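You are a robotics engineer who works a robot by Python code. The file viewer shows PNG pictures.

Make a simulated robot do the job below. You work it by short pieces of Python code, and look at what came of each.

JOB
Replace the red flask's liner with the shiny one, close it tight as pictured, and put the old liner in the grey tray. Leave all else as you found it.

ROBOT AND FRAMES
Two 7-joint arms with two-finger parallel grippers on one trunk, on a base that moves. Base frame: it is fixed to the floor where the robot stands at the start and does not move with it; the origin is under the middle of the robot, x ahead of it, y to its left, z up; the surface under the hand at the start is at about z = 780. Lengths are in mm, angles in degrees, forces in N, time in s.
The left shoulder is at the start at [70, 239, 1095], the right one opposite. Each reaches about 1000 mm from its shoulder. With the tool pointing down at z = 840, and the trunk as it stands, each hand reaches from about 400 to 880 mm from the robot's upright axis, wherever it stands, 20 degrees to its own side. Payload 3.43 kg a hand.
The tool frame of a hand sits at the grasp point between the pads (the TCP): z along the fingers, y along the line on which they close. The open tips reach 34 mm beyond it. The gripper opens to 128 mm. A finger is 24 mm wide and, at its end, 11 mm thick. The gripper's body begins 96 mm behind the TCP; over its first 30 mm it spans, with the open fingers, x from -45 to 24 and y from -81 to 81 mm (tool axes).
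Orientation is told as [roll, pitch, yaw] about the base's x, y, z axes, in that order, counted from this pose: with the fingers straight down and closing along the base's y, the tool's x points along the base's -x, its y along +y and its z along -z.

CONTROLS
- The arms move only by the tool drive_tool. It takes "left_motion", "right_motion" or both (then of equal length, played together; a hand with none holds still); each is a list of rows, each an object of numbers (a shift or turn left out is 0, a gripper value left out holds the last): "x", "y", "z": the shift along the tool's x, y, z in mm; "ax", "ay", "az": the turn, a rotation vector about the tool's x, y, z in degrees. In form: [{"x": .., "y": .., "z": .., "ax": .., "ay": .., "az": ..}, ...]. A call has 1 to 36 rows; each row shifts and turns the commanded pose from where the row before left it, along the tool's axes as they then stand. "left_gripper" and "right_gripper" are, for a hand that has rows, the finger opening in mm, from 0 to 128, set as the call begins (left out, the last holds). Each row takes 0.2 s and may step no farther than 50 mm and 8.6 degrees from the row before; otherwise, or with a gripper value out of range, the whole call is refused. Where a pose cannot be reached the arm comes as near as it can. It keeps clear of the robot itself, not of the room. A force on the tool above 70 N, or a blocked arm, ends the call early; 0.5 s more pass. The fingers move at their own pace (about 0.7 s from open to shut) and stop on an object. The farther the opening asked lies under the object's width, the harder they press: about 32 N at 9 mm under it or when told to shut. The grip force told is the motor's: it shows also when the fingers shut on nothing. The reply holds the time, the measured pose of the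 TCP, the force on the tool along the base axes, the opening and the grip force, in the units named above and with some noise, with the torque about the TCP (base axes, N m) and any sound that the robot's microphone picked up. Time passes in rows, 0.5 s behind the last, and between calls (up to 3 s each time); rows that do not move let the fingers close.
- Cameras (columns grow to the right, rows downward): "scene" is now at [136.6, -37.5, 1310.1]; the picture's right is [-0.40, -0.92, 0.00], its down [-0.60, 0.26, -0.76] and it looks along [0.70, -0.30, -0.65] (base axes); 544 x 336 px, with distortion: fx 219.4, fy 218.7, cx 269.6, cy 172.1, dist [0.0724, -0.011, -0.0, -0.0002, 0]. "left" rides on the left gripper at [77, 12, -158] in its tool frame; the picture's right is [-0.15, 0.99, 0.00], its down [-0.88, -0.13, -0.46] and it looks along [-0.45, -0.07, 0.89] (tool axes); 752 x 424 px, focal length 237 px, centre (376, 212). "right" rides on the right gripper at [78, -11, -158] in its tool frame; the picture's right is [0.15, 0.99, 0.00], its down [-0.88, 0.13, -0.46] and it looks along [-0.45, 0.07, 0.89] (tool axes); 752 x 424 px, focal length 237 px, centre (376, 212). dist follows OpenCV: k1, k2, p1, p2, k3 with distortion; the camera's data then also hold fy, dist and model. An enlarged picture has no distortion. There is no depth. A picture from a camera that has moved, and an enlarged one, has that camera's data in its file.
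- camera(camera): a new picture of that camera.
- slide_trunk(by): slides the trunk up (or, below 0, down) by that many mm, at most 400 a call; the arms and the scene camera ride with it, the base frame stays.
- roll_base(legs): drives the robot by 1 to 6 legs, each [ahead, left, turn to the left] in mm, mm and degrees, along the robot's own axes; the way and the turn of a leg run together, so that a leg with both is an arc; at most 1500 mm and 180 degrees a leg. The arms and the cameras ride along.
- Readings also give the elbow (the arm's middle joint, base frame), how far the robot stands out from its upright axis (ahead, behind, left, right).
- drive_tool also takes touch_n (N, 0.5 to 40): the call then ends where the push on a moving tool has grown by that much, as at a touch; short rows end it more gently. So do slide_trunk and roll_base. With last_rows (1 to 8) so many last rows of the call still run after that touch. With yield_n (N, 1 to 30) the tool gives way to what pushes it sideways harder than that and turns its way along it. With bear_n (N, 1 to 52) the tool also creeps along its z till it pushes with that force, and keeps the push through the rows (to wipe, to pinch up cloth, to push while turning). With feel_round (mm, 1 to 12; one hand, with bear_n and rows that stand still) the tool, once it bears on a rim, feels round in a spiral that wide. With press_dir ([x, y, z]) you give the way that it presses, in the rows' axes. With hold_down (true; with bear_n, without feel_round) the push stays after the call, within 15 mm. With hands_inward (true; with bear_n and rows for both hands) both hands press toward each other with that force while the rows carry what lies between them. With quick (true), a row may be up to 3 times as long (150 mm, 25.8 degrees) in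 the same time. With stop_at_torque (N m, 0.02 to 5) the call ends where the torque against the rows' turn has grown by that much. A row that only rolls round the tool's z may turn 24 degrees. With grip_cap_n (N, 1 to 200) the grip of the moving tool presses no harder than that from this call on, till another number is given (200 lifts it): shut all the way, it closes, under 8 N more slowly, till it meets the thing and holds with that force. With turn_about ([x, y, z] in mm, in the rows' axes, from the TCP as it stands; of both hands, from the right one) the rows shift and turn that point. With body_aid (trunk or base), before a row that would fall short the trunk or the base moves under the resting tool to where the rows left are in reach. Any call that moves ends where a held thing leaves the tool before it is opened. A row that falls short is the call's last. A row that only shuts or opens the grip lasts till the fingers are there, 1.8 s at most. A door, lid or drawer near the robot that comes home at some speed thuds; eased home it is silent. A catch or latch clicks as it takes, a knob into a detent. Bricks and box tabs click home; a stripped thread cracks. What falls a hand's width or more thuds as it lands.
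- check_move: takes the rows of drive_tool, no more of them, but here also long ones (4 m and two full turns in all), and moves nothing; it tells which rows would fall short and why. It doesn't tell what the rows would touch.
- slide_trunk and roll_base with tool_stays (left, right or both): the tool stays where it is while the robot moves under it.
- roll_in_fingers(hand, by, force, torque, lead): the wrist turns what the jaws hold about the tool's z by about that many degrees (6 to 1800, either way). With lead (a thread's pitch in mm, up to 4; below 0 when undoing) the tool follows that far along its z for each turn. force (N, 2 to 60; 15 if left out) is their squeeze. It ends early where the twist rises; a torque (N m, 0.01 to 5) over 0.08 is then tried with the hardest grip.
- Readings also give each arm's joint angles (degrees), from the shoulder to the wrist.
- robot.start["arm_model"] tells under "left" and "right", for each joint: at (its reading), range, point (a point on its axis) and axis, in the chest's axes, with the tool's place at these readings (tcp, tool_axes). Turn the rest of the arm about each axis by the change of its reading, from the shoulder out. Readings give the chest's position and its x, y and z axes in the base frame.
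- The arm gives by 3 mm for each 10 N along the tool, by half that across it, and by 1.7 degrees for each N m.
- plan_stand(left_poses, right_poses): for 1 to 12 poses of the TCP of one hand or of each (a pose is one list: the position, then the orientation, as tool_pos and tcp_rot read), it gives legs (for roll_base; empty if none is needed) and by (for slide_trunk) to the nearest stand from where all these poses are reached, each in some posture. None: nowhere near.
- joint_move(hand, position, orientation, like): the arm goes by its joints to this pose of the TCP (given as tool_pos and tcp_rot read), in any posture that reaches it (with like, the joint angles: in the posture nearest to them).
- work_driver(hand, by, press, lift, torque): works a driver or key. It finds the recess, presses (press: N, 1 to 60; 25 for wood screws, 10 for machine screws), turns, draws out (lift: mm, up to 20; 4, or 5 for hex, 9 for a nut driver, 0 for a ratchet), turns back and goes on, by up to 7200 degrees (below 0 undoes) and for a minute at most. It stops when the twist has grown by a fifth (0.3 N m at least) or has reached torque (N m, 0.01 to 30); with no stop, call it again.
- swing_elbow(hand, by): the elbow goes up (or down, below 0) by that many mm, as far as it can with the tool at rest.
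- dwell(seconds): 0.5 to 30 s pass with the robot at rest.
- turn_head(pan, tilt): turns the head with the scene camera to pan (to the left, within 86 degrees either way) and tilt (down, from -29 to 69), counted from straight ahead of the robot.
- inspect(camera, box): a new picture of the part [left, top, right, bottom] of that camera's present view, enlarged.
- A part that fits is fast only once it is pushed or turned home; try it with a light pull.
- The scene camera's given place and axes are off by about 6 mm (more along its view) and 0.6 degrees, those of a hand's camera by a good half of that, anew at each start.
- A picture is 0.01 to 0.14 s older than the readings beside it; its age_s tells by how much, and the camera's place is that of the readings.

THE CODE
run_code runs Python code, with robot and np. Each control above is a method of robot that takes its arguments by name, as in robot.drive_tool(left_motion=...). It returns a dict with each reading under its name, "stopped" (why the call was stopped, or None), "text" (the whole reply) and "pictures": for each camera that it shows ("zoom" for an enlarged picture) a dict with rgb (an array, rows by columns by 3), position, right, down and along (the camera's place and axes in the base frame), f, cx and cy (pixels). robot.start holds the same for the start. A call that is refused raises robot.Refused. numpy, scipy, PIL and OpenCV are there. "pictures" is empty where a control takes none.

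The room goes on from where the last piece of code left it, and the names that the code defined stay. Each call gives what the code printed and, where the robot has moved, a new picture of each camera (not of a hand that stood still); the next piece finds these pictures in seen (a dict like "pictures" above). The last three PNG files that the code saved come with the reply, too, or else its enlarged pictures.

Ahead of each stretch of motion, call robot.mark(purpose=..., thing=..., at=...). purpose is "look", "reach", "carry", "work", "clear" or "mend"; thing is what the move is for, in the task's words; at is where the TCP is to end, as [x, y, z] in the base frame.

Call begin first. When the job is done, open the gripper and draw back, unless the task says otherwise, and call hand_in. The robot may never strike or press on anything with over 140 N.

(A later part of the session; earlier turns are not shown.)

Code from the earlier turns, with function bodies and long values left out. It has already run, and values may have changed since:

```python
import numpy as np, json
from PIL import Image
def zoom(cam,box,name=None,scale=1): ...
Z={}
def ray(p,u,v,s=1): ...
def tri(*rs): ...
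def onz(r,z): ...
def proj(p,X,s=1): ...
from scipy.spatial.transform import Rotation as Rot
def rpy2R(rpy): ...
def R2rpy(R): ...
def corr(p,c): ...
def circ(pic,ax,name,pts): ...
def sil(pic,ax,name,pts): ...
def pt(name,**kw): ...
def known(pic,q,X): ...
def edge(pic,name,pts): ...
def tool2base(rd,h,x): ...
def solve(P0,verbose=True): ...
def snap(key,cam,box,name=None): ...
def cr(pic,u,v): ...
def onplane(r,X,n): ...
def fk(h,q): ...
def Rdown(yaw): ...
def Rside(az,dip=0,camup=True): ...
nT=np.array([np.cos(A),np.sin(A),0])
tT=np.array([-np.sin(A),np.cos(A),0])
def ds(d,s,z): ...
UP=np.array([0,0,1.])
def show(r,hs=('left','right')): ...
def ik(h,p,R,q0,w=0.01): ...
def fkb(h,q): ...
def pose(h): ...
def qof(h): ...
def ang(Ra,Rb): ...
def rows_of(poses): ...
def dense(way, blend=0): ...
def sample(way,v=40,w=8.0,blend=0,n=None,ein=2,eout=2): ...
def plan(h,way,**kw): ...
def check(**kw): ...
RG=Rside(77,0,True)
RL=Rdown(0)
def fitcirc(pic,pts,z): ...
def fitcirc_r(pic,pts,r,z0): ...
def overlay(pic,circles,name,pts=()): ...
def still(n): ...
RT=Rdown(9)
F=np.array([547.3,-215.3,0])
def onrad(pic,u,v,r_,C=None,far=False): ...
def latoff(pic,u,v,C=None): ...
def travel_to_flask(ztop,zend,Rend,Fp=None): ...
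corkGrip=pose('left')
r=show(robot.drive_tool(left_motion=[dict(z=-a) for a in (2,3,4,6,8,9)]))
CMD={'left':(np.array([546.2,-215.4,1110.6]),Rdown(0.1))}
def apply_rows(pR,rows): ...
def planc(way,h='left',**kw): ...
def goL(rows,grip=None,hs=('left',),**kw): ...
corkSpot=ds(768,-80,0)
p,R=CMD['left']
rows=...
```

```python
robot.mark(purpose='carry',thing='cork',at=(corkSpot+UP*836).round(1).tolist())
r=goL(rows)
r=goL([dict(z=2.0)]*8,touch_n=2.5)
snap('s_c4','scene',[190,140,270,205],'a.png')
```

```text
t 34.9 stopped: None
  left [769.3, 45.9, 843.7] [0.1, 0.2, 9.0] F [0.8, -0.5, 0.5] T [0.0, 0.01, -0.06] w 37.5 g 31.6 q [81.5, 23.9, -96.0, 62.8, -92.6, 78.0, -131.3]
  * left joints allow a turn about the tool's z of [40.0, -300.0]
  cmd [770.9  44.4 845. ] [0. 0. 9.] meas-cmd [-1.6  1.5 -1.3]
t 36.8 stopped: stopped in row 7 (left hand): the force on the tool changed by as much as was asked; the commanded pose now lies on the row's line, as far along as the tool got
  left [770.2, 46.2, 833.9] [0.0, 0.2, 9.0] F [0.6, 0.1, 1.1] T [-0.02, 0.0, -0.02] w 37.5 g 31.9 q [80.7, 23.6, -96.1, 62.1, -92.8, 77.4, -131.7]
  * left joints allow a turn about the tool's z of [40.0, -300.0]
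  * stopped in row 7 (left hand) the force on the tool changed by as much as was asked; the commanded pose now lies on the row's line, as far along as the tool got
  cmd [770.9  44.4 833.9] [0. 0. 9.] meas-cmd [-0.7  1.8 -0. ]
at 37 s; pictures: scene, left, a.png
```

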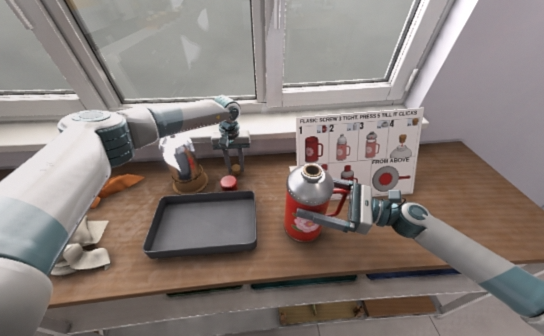

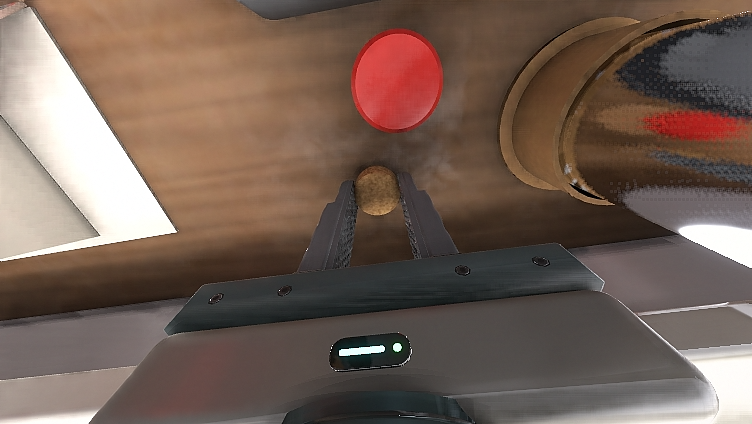

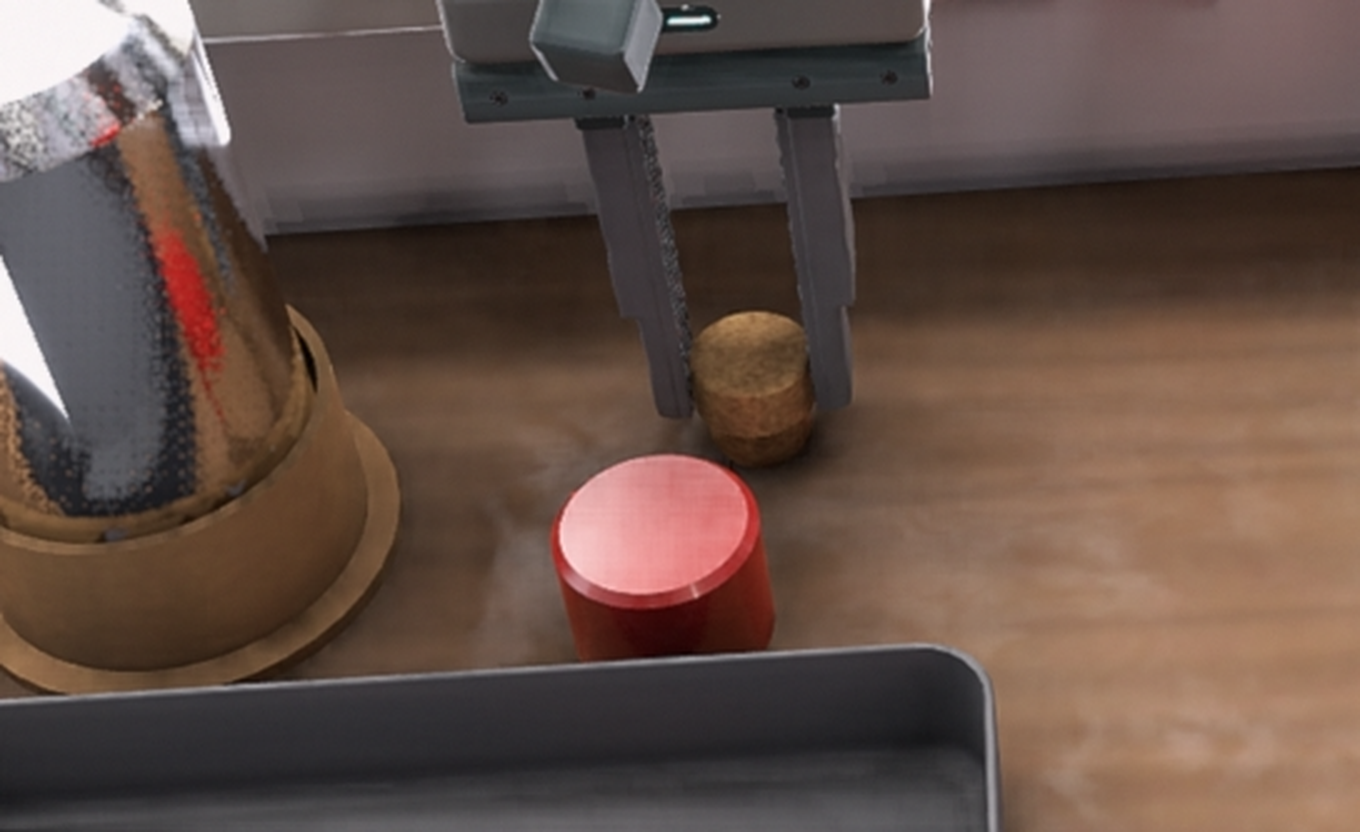

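```python
corkSet=pose('left');corkSetCmd=CMD['left']
print('left tips by right cam',onplane(cr('r_c2',765,400),[0,-215.3-36,0],[0,1,0]),onplane(cr('r_c2',1115,477),[0,-215.3-36,0],[0,1,0]))
F=np.array([547.6,-215.4,0])
p,R=CMD['left'];p0=np.r_[p[:2],0];RU=Rdown(-68)
way=[(p0+UP*950,R),(F*0.55+p0*0.45+UP*1105,Rdown(-25)),(F+UP*1110,RU),(F+UP*1042,RU)]
rows=still(2)+planc(way,v=42,blend=30,eout=3)
print(len(rows));check(left_motion=rows)
check(left_motion=rows+[dict(z=26)]+[dict(az=-80)]*4)
for pp,RR in sample([CMD['left']]+way,v=42,blend=30,eout=3): print(round(pp@nT),round(pp@tT),round(pp[2]),round(R2rpy(RR)[2]),end=' | ')
```

```text
left tips by right cam [ 538.5 -251.3 1043.8] [ 561.6 -251.3 1043.9]
20
every row is in reach
every row is in reach
768 -80 834 9 | 768 -80 847 9 | 768 -80 874 9 | 768 -80 915 9 | 761 -86 954 7 | 739 -105 982 2 | 715 -125 1007 -4 | 691 -145 1033 -9 | 667 -165 1059 -15 | 643 -185 1084 -20 | 618 -207 1103 -28 | 596 -225 1106 -35 | 574 -243 1107 -43 | 553 -261 1108 -51 | 532 -278 1109 -58 | 511 -296 1101 -66 | 506 -301 1072 -68 | 506 -301 1052 -68 | 506 -301 1042 -68 |
at 37 s; pictures: scene
```

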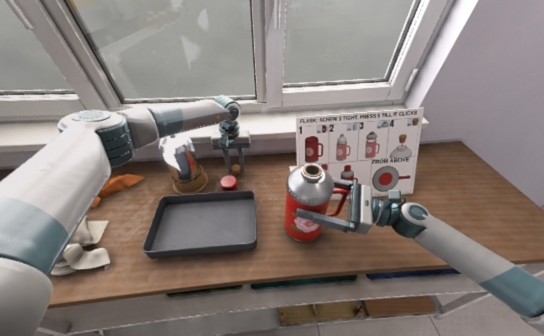

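```python
robot.mark(purpose='reach',thing='flask shoulder',at=(F+UP*1015).round(1).tolist())
r=goL(rows,128)
snap('l_s1','left',[270,90,490,290],'a.png')
r2=robot.camera(camera='right');Image.fromarray(r2['pictures']['right']['rgb']).resize((1504,848)).save('b.png')
```

```text
t 41.9 stopped: None
  left [547.5, -214.8, 1043.1] [-0.3, 0.1, -68.1] F [-0.1, -0.2, 0.1] T [0.06, -0.01, 0.01] w 128.2 g 0.1 q [95.8, 9.1, -87.2, 100.0, -83.8, 92.6, -156.8]
  * left joints allow a turn about the tool's z of [10.0, -360.0]
  cmd [ 547.6 -215.4 1042. ] [  0.   0. -68.] meas-cmd [-0.1  0.6  1.1]
at 42 s; pictures: scene, left, a.png, b.png
```

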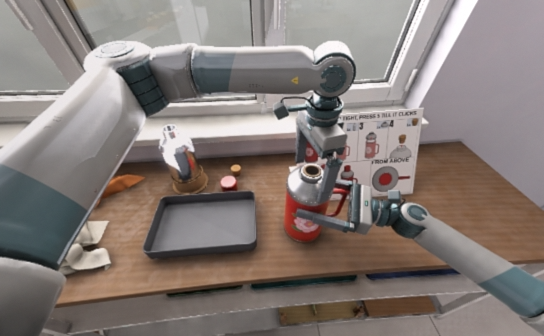

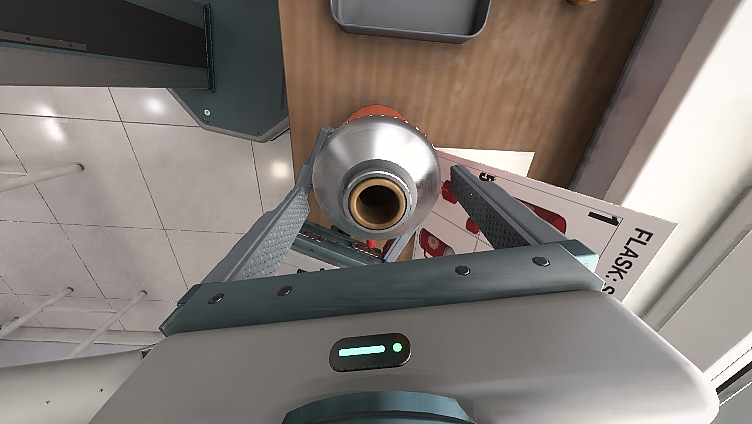

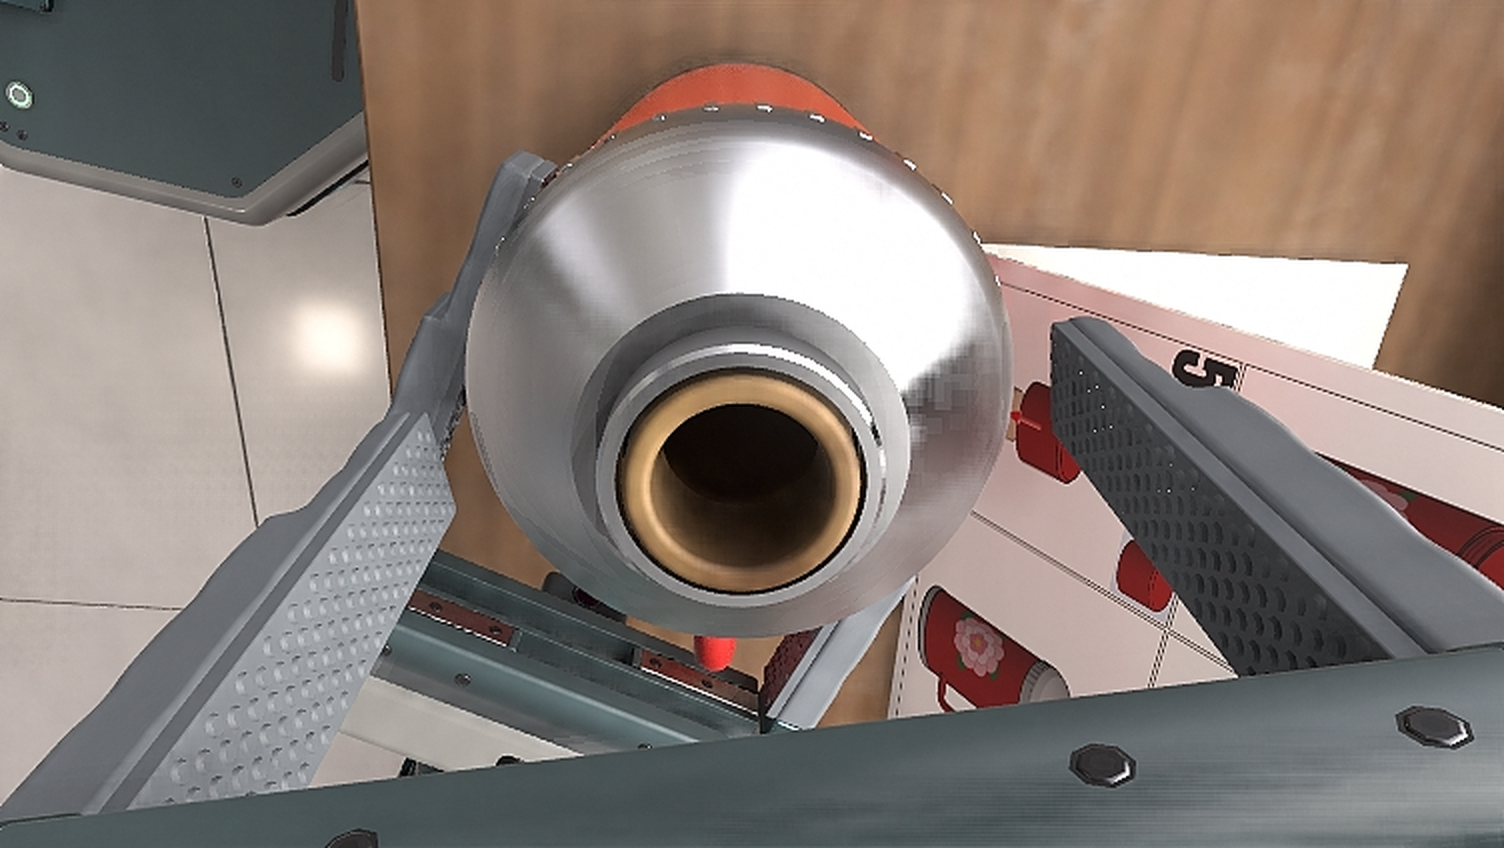

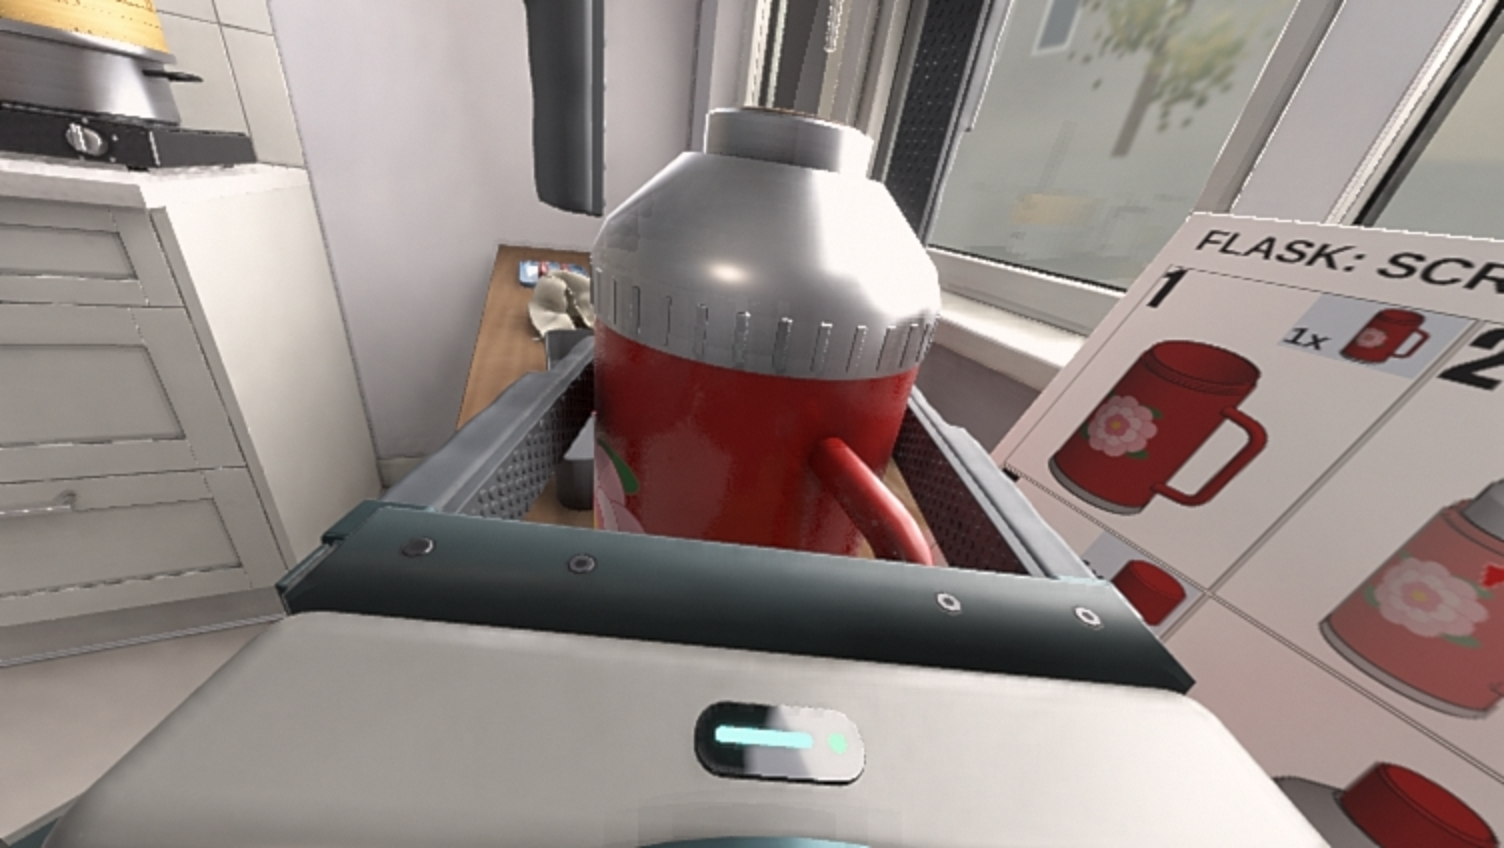

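```python
c,e=fitcirc('l_s1',[(615,480),(740,366),(867,480),(740,594),(652,398),(830,400),(652,560),(830,560)],1040.5);print(c,e)
p,R=pose('left');print('in tool axes, from F:',(R.T@(np.r_[c[:2],0]-F)).round(1),' earlier',(Rdown(0).T@(np.array([549.3,-217.1,0])-F)).round(1))
print(fitcirc('l_c4',[(586,365),(728,237),(868,350),(628,277),(826,277)],1040.5))
print(fitcirc('l_s1',[(468,370),(1014,370),(520,520),(950,530)],998))
```

```text
[ 546.3 -215.5   23.1] 0.12
in tool axes, from F: [ 0.4 -1.2  0. ]  earlier [-1.7 -1.7  0. ]
(array([ 547.7, -217.5,   22.6]), np.float64(0.17))
(array([ 546.1, -213.5,   59.9]), np.float64(0.13))
at 42 s; pictures: none, as the robot has not moved
```

```python
r=goL(planc([(F+UP*1015.3,RU)],n=4))
if abs(np.array(r['left_ft_force'])).max()<4:
    r=goL(still(2),100,hs=('left','right'))
    shGrip=pose('left');snap('r_s0','right',[280,30,490,200])
    robot.mark(purpose='work',thing='flask shoulder',at=(F+UP*1016).round(1).tolist())
    r=goL([dict(az=-a,z=-a*3/360) for a in (2,3,4,6,7,8)],hs=('left','right'))
    snap('r_s1','right',[280,30,490,200])
    Image.fromarray(np.vstack([Z['r_s0']['rgb'],Z['r_s1']['rgb']])).save('a.png')
```

```text
t 43.1 stopped: None
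  left [546.7, -213.6, 1017.8] [-0.3, 0.1, -68.0] F [0.0, -0.2, -0.5] T [0.03, -0.01, 0.01] w 128.2 g 0.1 q [93.6, 9.2, -88.7, 100.6, -86.2, 91.1, -156.4]
  * left joints allow a turn about the tool's z of [10.0, -330.0]
  cmd [ 547.6 -215.4 1015.3] [  0.   0. -68.] meas-cmd [-0.9  1.8  2.5]
t 43.8 stopped: None
  left [546.6, -213.6, 1017.8] [-0.3, 0.1, -68.0] F [-0.9, 0.9, 0.4] T [-0.15, 0.06, -0.19] w 120.9 g 31.9 q [93.6, 9.2, -88.7, 100.6, -86.1, 91.1, -156.5]
  right [544.4, -232.7, 946.6] [-163.9, 89.3, 93.4] F [0.2, -0.5, -0.5] T [0.26, -0.22, 0.31] w 119.6 g 32.3 q [25.3, 48.0, -47.2, 112.4, 137.2, -29.8, 93.9]
  * left_mean force [0.16, 0.46, -0.12]
  * right_mean force [1.13, -0.22, 0.27]
  * left joints allow a turn about the tool's z of [10.0, -330.0]
  cmd [ 547.6 -215.4 1015.3] [  0.   0. -68.] meas-cmd [-1.   1.8  2.5]
t 45.5 stopped: None
  left [546.3, -213.8, 1018.2] [-0.4, 0.2, -38.1] F [-2.2, 0.5, 1.2] T [0.08, -0.05, -0.07] w 120.9 g 31.8 q [94.0, 9.2, -89.1, 100.5, -85.7, 90.7, -126.7]
  right [544.6, -232.5, 946.7] [-160.2, 89.3, 97.0] F [1.0, 0.1, 0.0] T [-0.07, -0.04, 0.04] w 119.6 g 32.2 q [25.2, 47.9, -47.1, 112.3, 137.3, -29.9, 93.8]
  * left joints allow a turn about the tool's z of [40.0, -300.0]
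  cmd [ 547.6 -215.4 1015.6] [  0.   0. -38.] meas-cmd [-1.3  1.6  2.6]
at 46 s; pictures: scene, right, left, a.png
```

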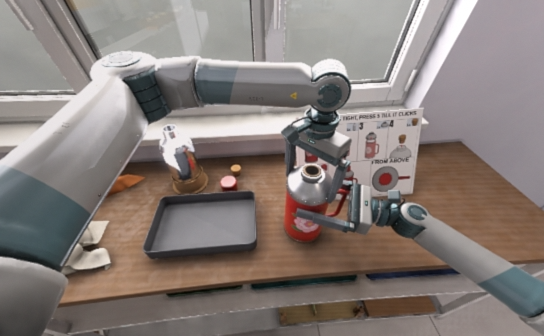

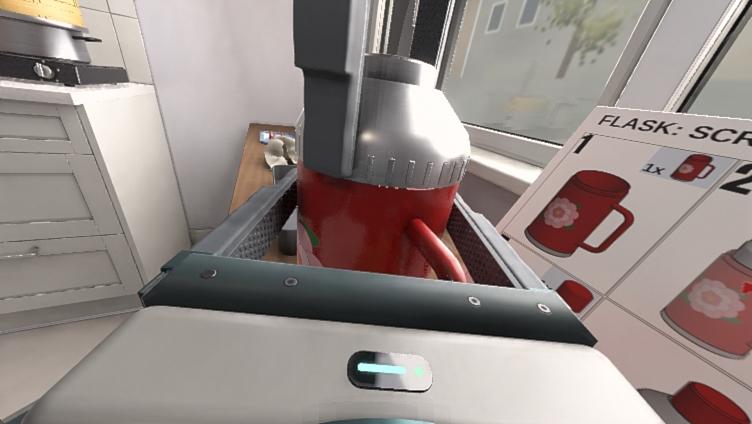

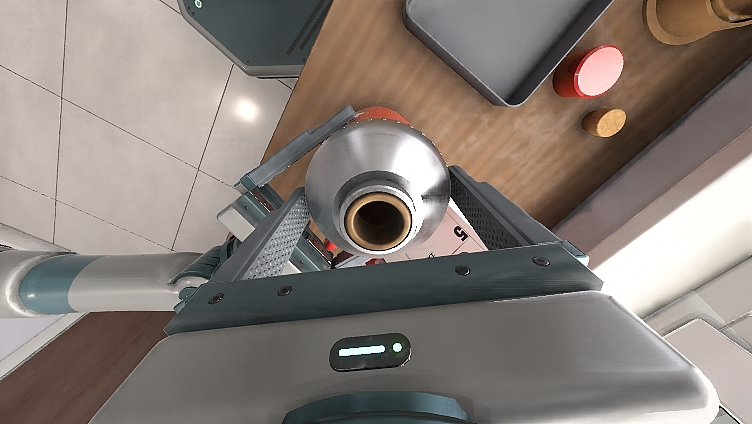

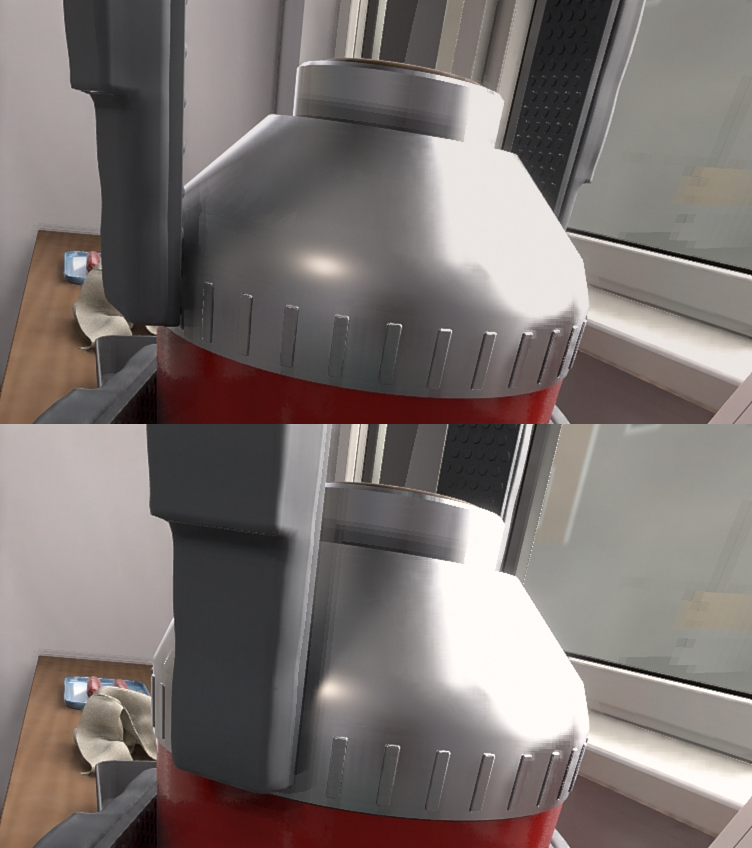

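```python
def turnrows(deg,pitch,w=22):
    n=int(np.ceil(abs(deg)/w))+1;pr=np.ones(n);pr[0]=pr[-1]=0.5;pr*=deg/pr.sum()
    return [dict(az=float(a),z=float(a*pitch/360)) for a in pr]
r=goL(turnrows(-150,4),hs=('left','right'))
snap('r_s2','right',[280,30,490,200],'a.png')
```

```text
t 47.6 stopped: None
  left [548.0, -217.4, 1020.2] [-0.2, 0.3, 112.1] F [-1.3, -4.1, 1.1] T [-0.09, -0.33, -0.05] w 120.9 g 31.9 q [99.0, 9.0, -94.3, 100.6, -82.3, 85.3, 23.2]
  right [544.5, -232.1, 946.7] [-163.4, 89.4, 93.5] F [2.2, 3.0, 0.2] T [-0.04, 0.0, -0.07] w 119.6 g 32.0 q [25.8, 48.3, -47.6, 113.0, 137.0, -29.1, 94.7]
  * left joints allow a turn about the tool's z of [190.0, -150.0]
  cmd [ 547.6 -215.4 1017.2] [  0.   0. 112.] meas-cmd [ 0.4 -2.   3. ]
at 48 s; pictures: scene, right, left, a.png
```

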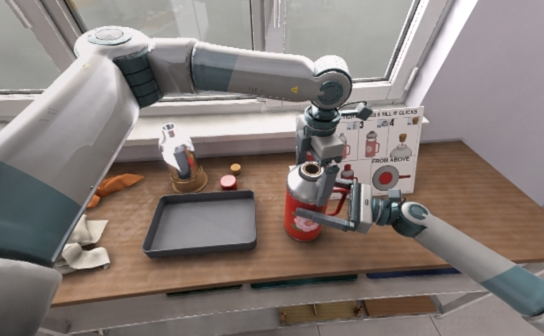

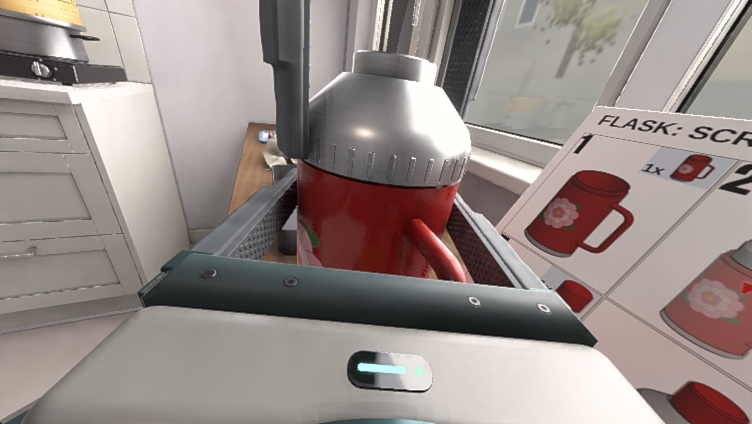

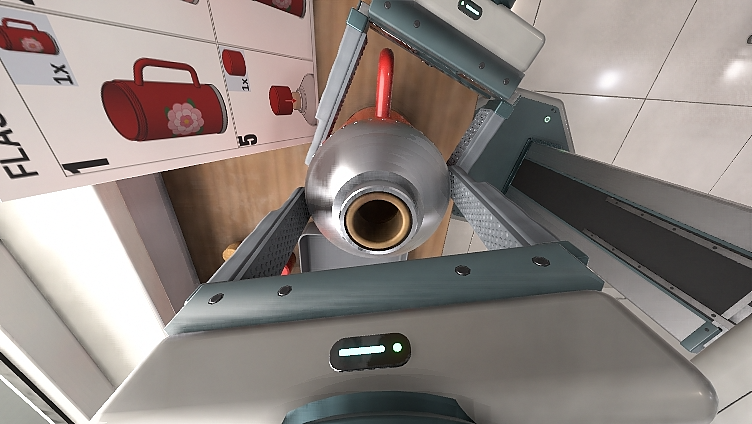

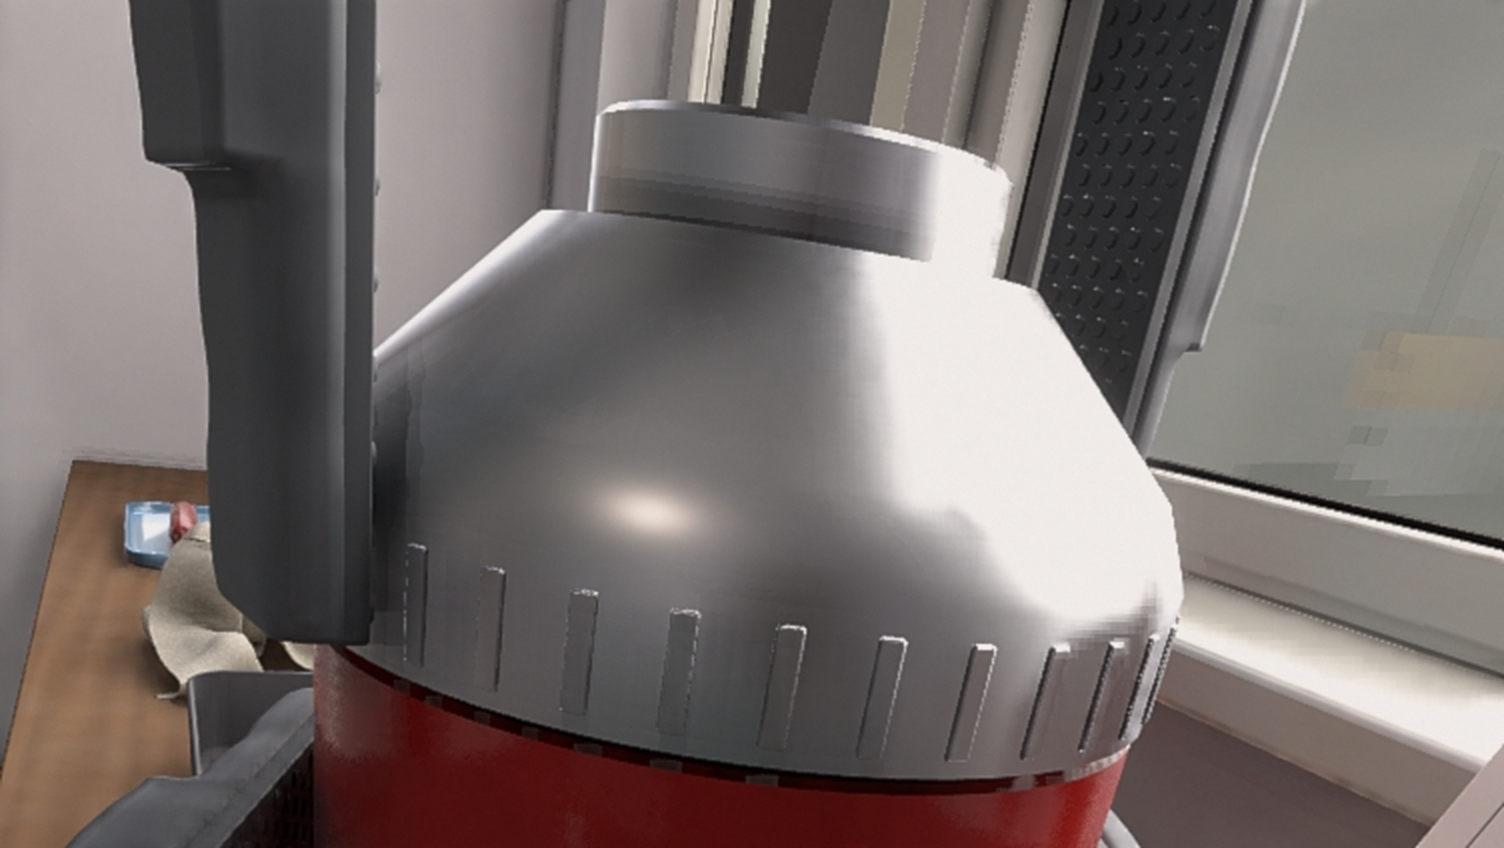

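```python
print(onrad('r_s0',880,794,60.5),onrad('r_s2',880,777,60.5),onrad('r_s0',760,262,33),onrad('r_s2',760,238,33))
AX=np.array([547.3,-215.5,0]);BIAS=np.array([-0.7,1.4,0])
ecc=shGrip[1].T@(np.r_[shGrip[0][:2],0]-AX);print(ecc)
def screwrows(y0,y1,z0,z1,ecc,w=22,ax=None):
    ax=AX-BIAS if ax is None else ax
    n=int(np.ceil(abs(y1-y0)/w))+1;pr=np.ones(n);pr[0]=pr[-1]=0.5;u=np.cumsum(pr)/pr.sum()
    ps=[CMD['left']]
    off0=CMD['left'][0]-(ax+Rdown(y0)@ecc+UP*z0)
    for a in u:
        R=Rdown(y0+(y1-y0)*a);ps.append((ax+R@ecc+UP*(z0+(z1-z0)*a)+off0*max(0,1-2*a),R))
    return rows_of(ps)
rows=screwrows(112,250,CMD['left'][0][2],CMD['left'][0][2]+138*5/360+1.2,ecc)
print(np.round([[w[k] for k in w] for w in rows],2))
```

```text
[ 548.4 -275.9  980. ] [ 547.5 -275.9  981.8] [ 535.1 -245.9 1028.3] [ 534.2 -245.6 1030.7]
[2.02387086 0.06274146 0.00320386]
[[  0.49  -0.31  -0.22   0.     0.    -9.86]
 [  0.89  -0.44  -0.44   0.     0.   -19.71]
 [  0.75  -0.12  -0.44   0.     0.   -19.71]
 [  0.51   0.13  -0.44   0.     0.   -19.71]
 [ -0.1   -0.69  -0.44   0.     0.   -19.71]
 [ -0.1   -0.69  -0.44   0.     0.   -19.71]
 [ -0.1   -0.69  -0.44   0.     0.   -19.71]
 [ -0.02  -0.35  -0.22   0.     0.    -9.86]]
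at 48 s; pictures: none, as the robot has not moved
```

```python
r=goL(rows+still(2),hs=('left','right'))
snap('r_s3','right',[280,30,490,200],'a.png')
```

```text
t 49.7 stopped: None
  left [547.7, -214.7, 1021.0] [-0.2, -0.1, -109.9] F [-1.4, 1.8, -2.1] T [-0.05, 0.05, -0.04] w 120.9 g 32.1 q [105.8, 8.1, -102.7, 100.3, -76.0, 77.2, 159.1]
  right [544.6, -232.7, 946.7] [-162.0, 89.3, 95.2] F [0.6, -0.7, 0.1] T [0.16, -0.18, 0.11] w 119.6 g 32.2 q [25.6, 48.2, -47.3, 112.7, 137.2, -29.6, 94.4]
  * left_mean force [-2.05, 0.95, -2.54]
  * right_mean force [1.49, 0.09, 0.37]
  * left joints allow a turn about the tool's z of [330.0, -50.0]
  cmd [ 548.8 -215.  1020.3] [   0.    0. -110.] meas-cmd [-1.1  0.3  0.7]
at 50 s; pictures: scene, left, a.png
```

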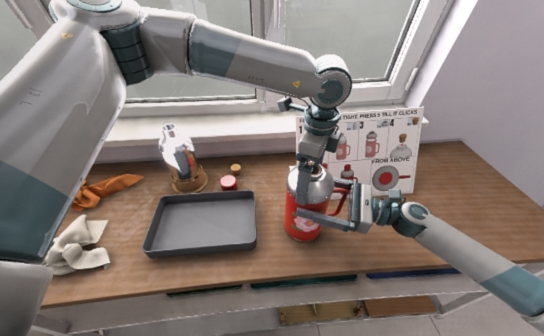

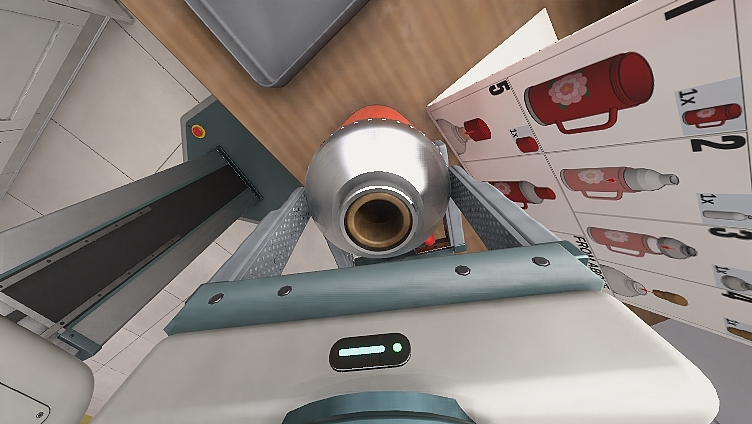

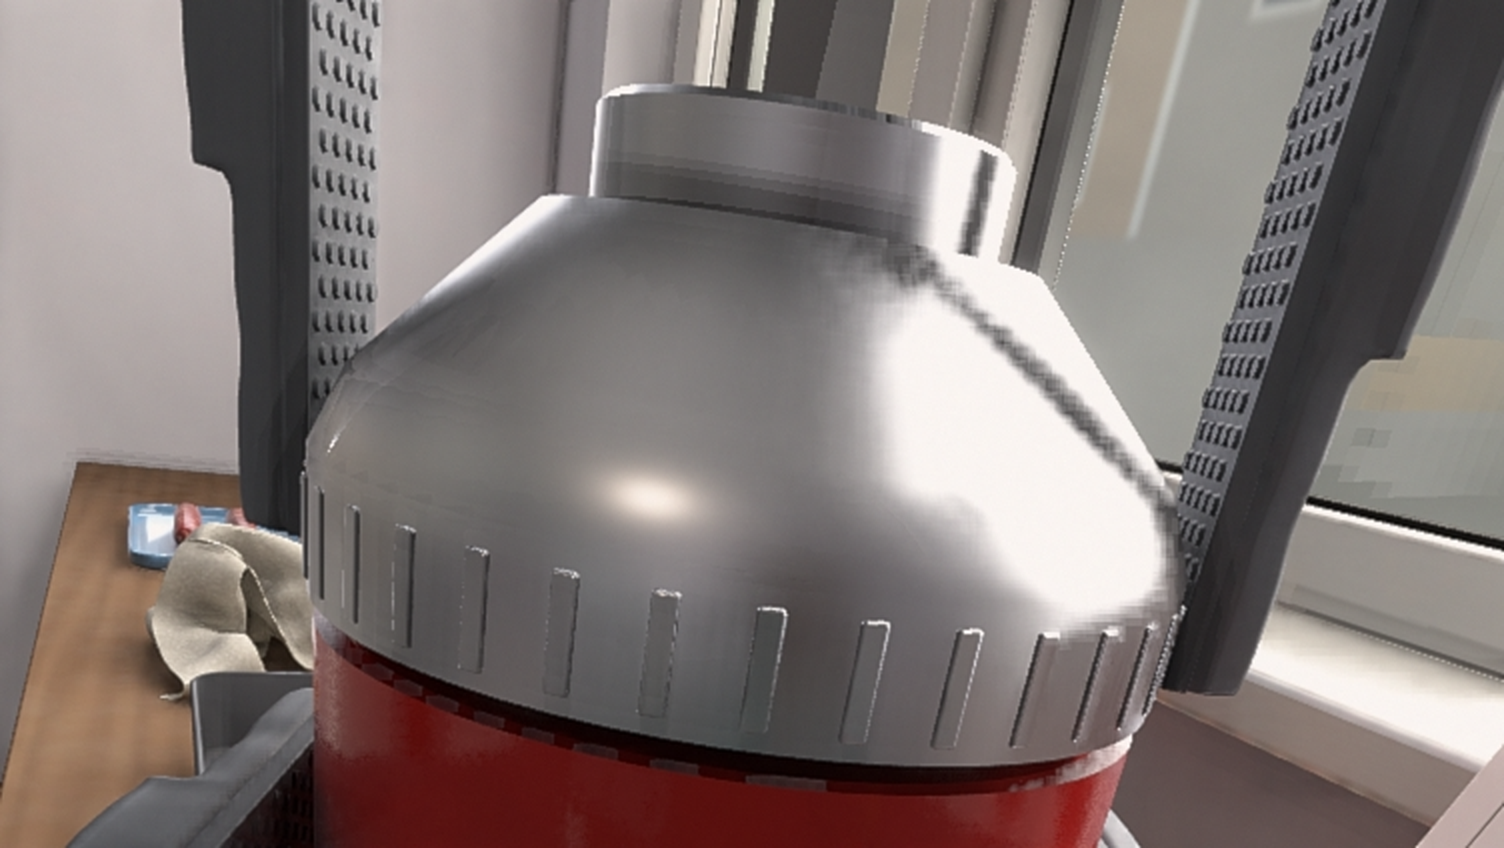

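```python
BIAS=np.array([-0.8,0.9,0])
r=goL(still(1),128)
zc=1019.0
rows=screwrows(250,-68,zc,zc,np.zeros(3),w=23)
r=goL(rows)
```

```text
t 50.4 stopped: None
  left [549.2, -214.4, 1021.3] [-0.3, -0.1, -109.9] F [0.3, -0.8, -0.4] T [0.0, 0.01, 0.03] w 127.9 g 0.0 q [105.9, 8.1, -102.6, 100.1, -75.9, 77.3, 159.0]
  * left_mean force [-0.18, 0.4, -0.78]
  * right_mean force [0.94, 0.07, -0.05]
  * left joints allow a turn about the tool's z of [330.0, -50.0]
  cmd [ 548.8 -215.  1020.3] [   0.    0. -110.] meas-cmd [0.4 0.6 1. ]
t 53.8 stopped: None
  left [548.3, -217.1, 1020.7] [-0.2, 0.2, -68.0] F [0.0, 0.1, 0.3] T [-0.01, 0.0, -0.01] w 127.9 g 0.1 q [94.1, 8.8, -88.2, 99.9, -85.5, 91.9, -156.8]
  * left joints allow a turn about the tool's z of [10.0, -330.0]
  cmd [ 548.1 -216.4 1019. ] [  0.   0. -68.] meas-cmd [ 0.2 -0.7  1.7]
at 54 s; pictures: scene, right, left
```

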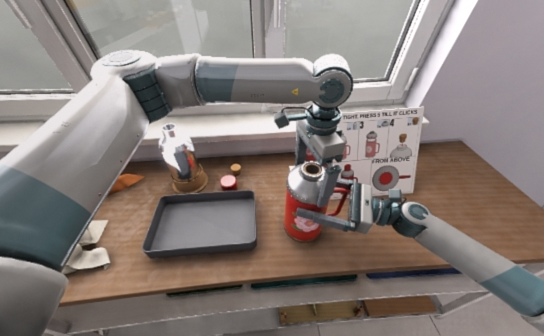

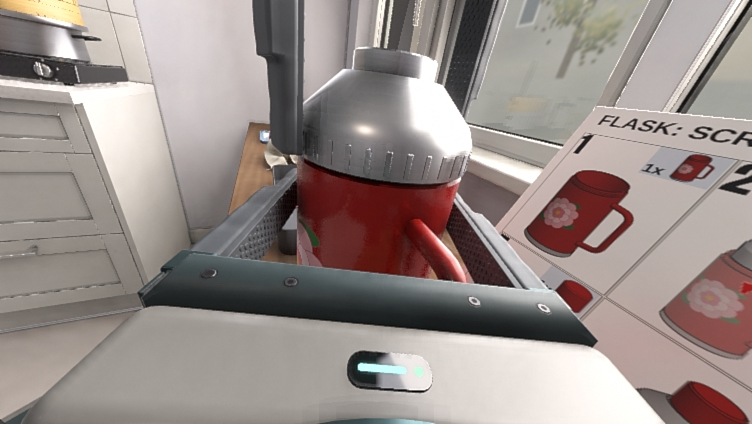

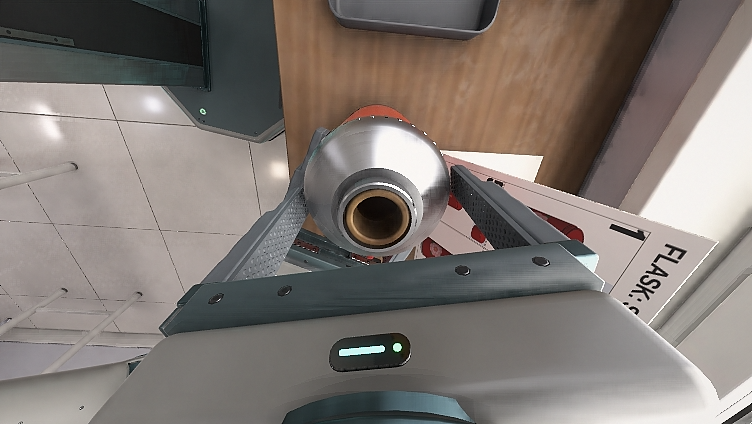

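```python
BIAS=np.array([-0.2,0.2,0])
r=goL(planc([(AX-BIAS+UP*1019,RU)],n=1)+still(1),100)
shGrip2=pose('left');zc=CMD['left'][0][2]
rows=screwrows(-68,100,zc,zc+168*4/360+1.5,np.zeros(3))
r=goL(rows+still(2),hs=('left','right'))
snap('r_s4','right',[280,30,490,200],'a.png')
```

```text
t 54.6 stopped: None
  left [547.8, -216.0, 1019.5] [-0.2, 0.0, -68.2] F [2.5, -1.2, -0.3] T [0.0, -0.03, 0.02] w 121.5 g 31.8 q [94.1, 9.1, -88.1, 100.3, -85.6, 91.7, -156.6]
  * left joints allow a turn about the tool's z of [10.0, -330.0]
  cmd [ 547.5 -215.7 1019. ] [  0.   0. -68.] meas-cmd [ 0.3 -0.3  0.5]
t 57.0 stopped: None
  left [547.0, -214.9, 1021.9] [-0.1, 0.0, 100.1] F [1.4, 0.1, -2.4] T [0.01, -0.24, -0.04] w 121.5 g 32.3 q [98.8, 9.0, -94.2, 100.7, -82.3, 85.6, 11.3]
  right [544.2, -232.5, 946.7] [-158.3, 89.4, 99.0] F [-1.4, 1.1, -0.1] T [-0.05, -0.01, 0.08] w 119.6 g 32.1 q [25.3, 47.9, -47.2, 112.3, 137.3, -30.0, 93.9]
  * left_mean force [1.38, -0.53, -2.35]
  * right_mean force [-2.12, 1.3, 0.47]
  * left joints allow a turn about the tool's z of [180.0, -200.0]
  cmd [ 547.5 -215.7 1022.4] [  0.   0. 100.] meas-cmd [-0.5  0.8 -0.5]
at 57 s; pictures: scene, right, left, a.png
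```

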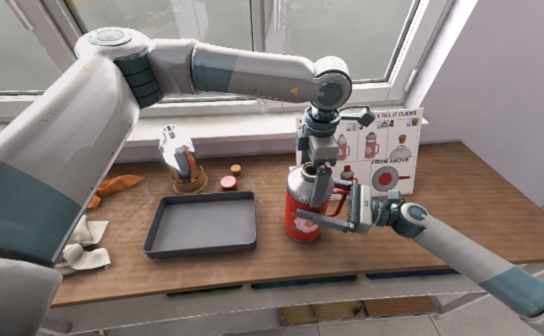

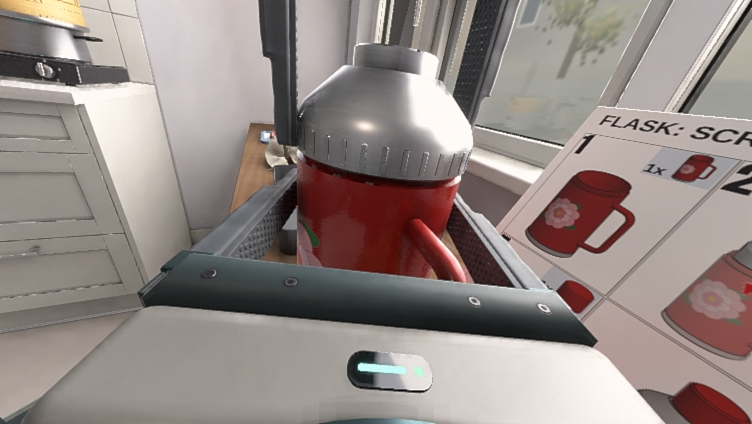

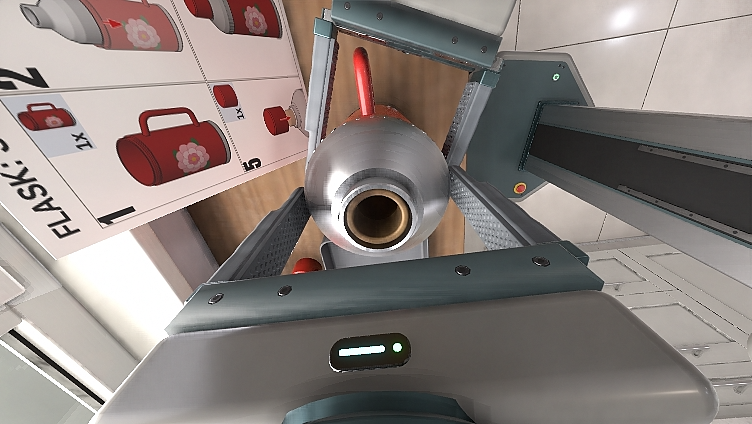

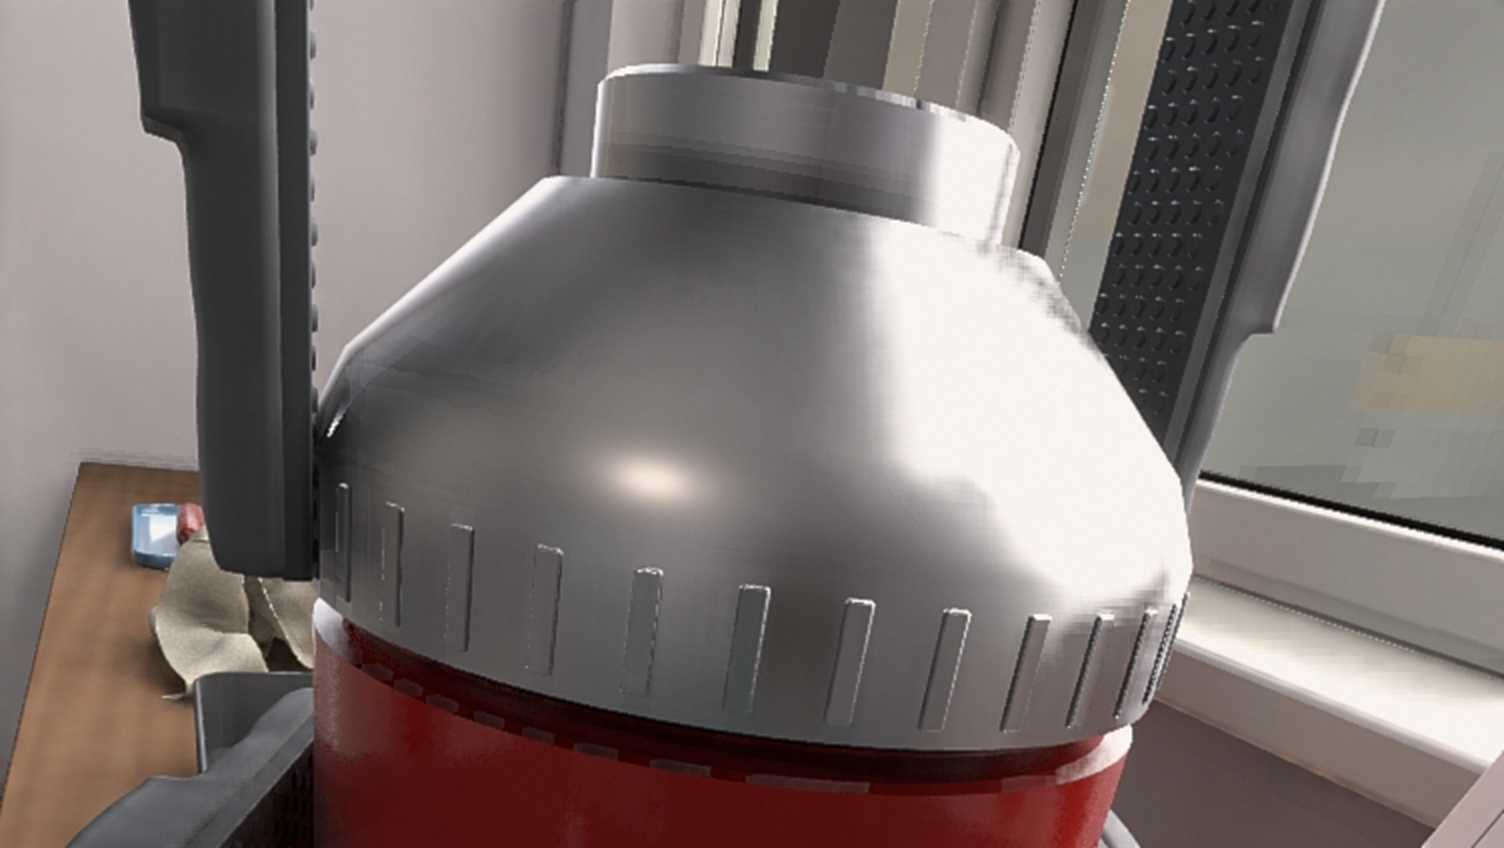

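```python
print(onrad('r_s0',760,262,33),onrad('r_s3',760,221,33),onrad('r_s4',760,200,33))
zc=CMD['left'][0][2]
rows=screwrows(100,235,zc,zc+135*5/360+1.8,np.zeros(3))
r=goL(rows+still(2),hs=('left','right'))
snap('r_s5','right',[280,30,490,200],'a.png')
```

```text
[ 535.1 -245.9 1028.3] [ 533.7 -245.3 1032.8] [ 533.6 -245.3 1035.2]
t 59.2 stopped: None
  left [547.1, -215.5, 1024.4] [-0.4, -0.3, -125.0] F [1.7, -0.5, -7.6] T [0.0, -0.15, -0.04] w 121.5 g 31.9 q [105.5, 8.0, -102.1, 100.3, -76.2, 77.7, 144.1]
  right [544.5, -232.6, 946.9] [-165.3, 89.3, 91.9] F [-1.0, 0.6, 0.2] T [-0.11, 0.09, 0.04] w 119.6 g 31.7 q [25.3, 48.0, -47.2, 112.5, 137.3, -29.9, 93.9]
  * left_mean force [1.33, -0.91, -8.49]
  * right_mean force [-1.05, 0.68, 0.59]
  * left joints allow a turn about the tool's z of [310.0, -30.0]
  cmd [ 547.5 -215.7 1026. ] [   0.    0. -125.] meas-cmd [-0.4  0.2 -1.6]
at 59 s; pictures: scene, right, left, a.png
```

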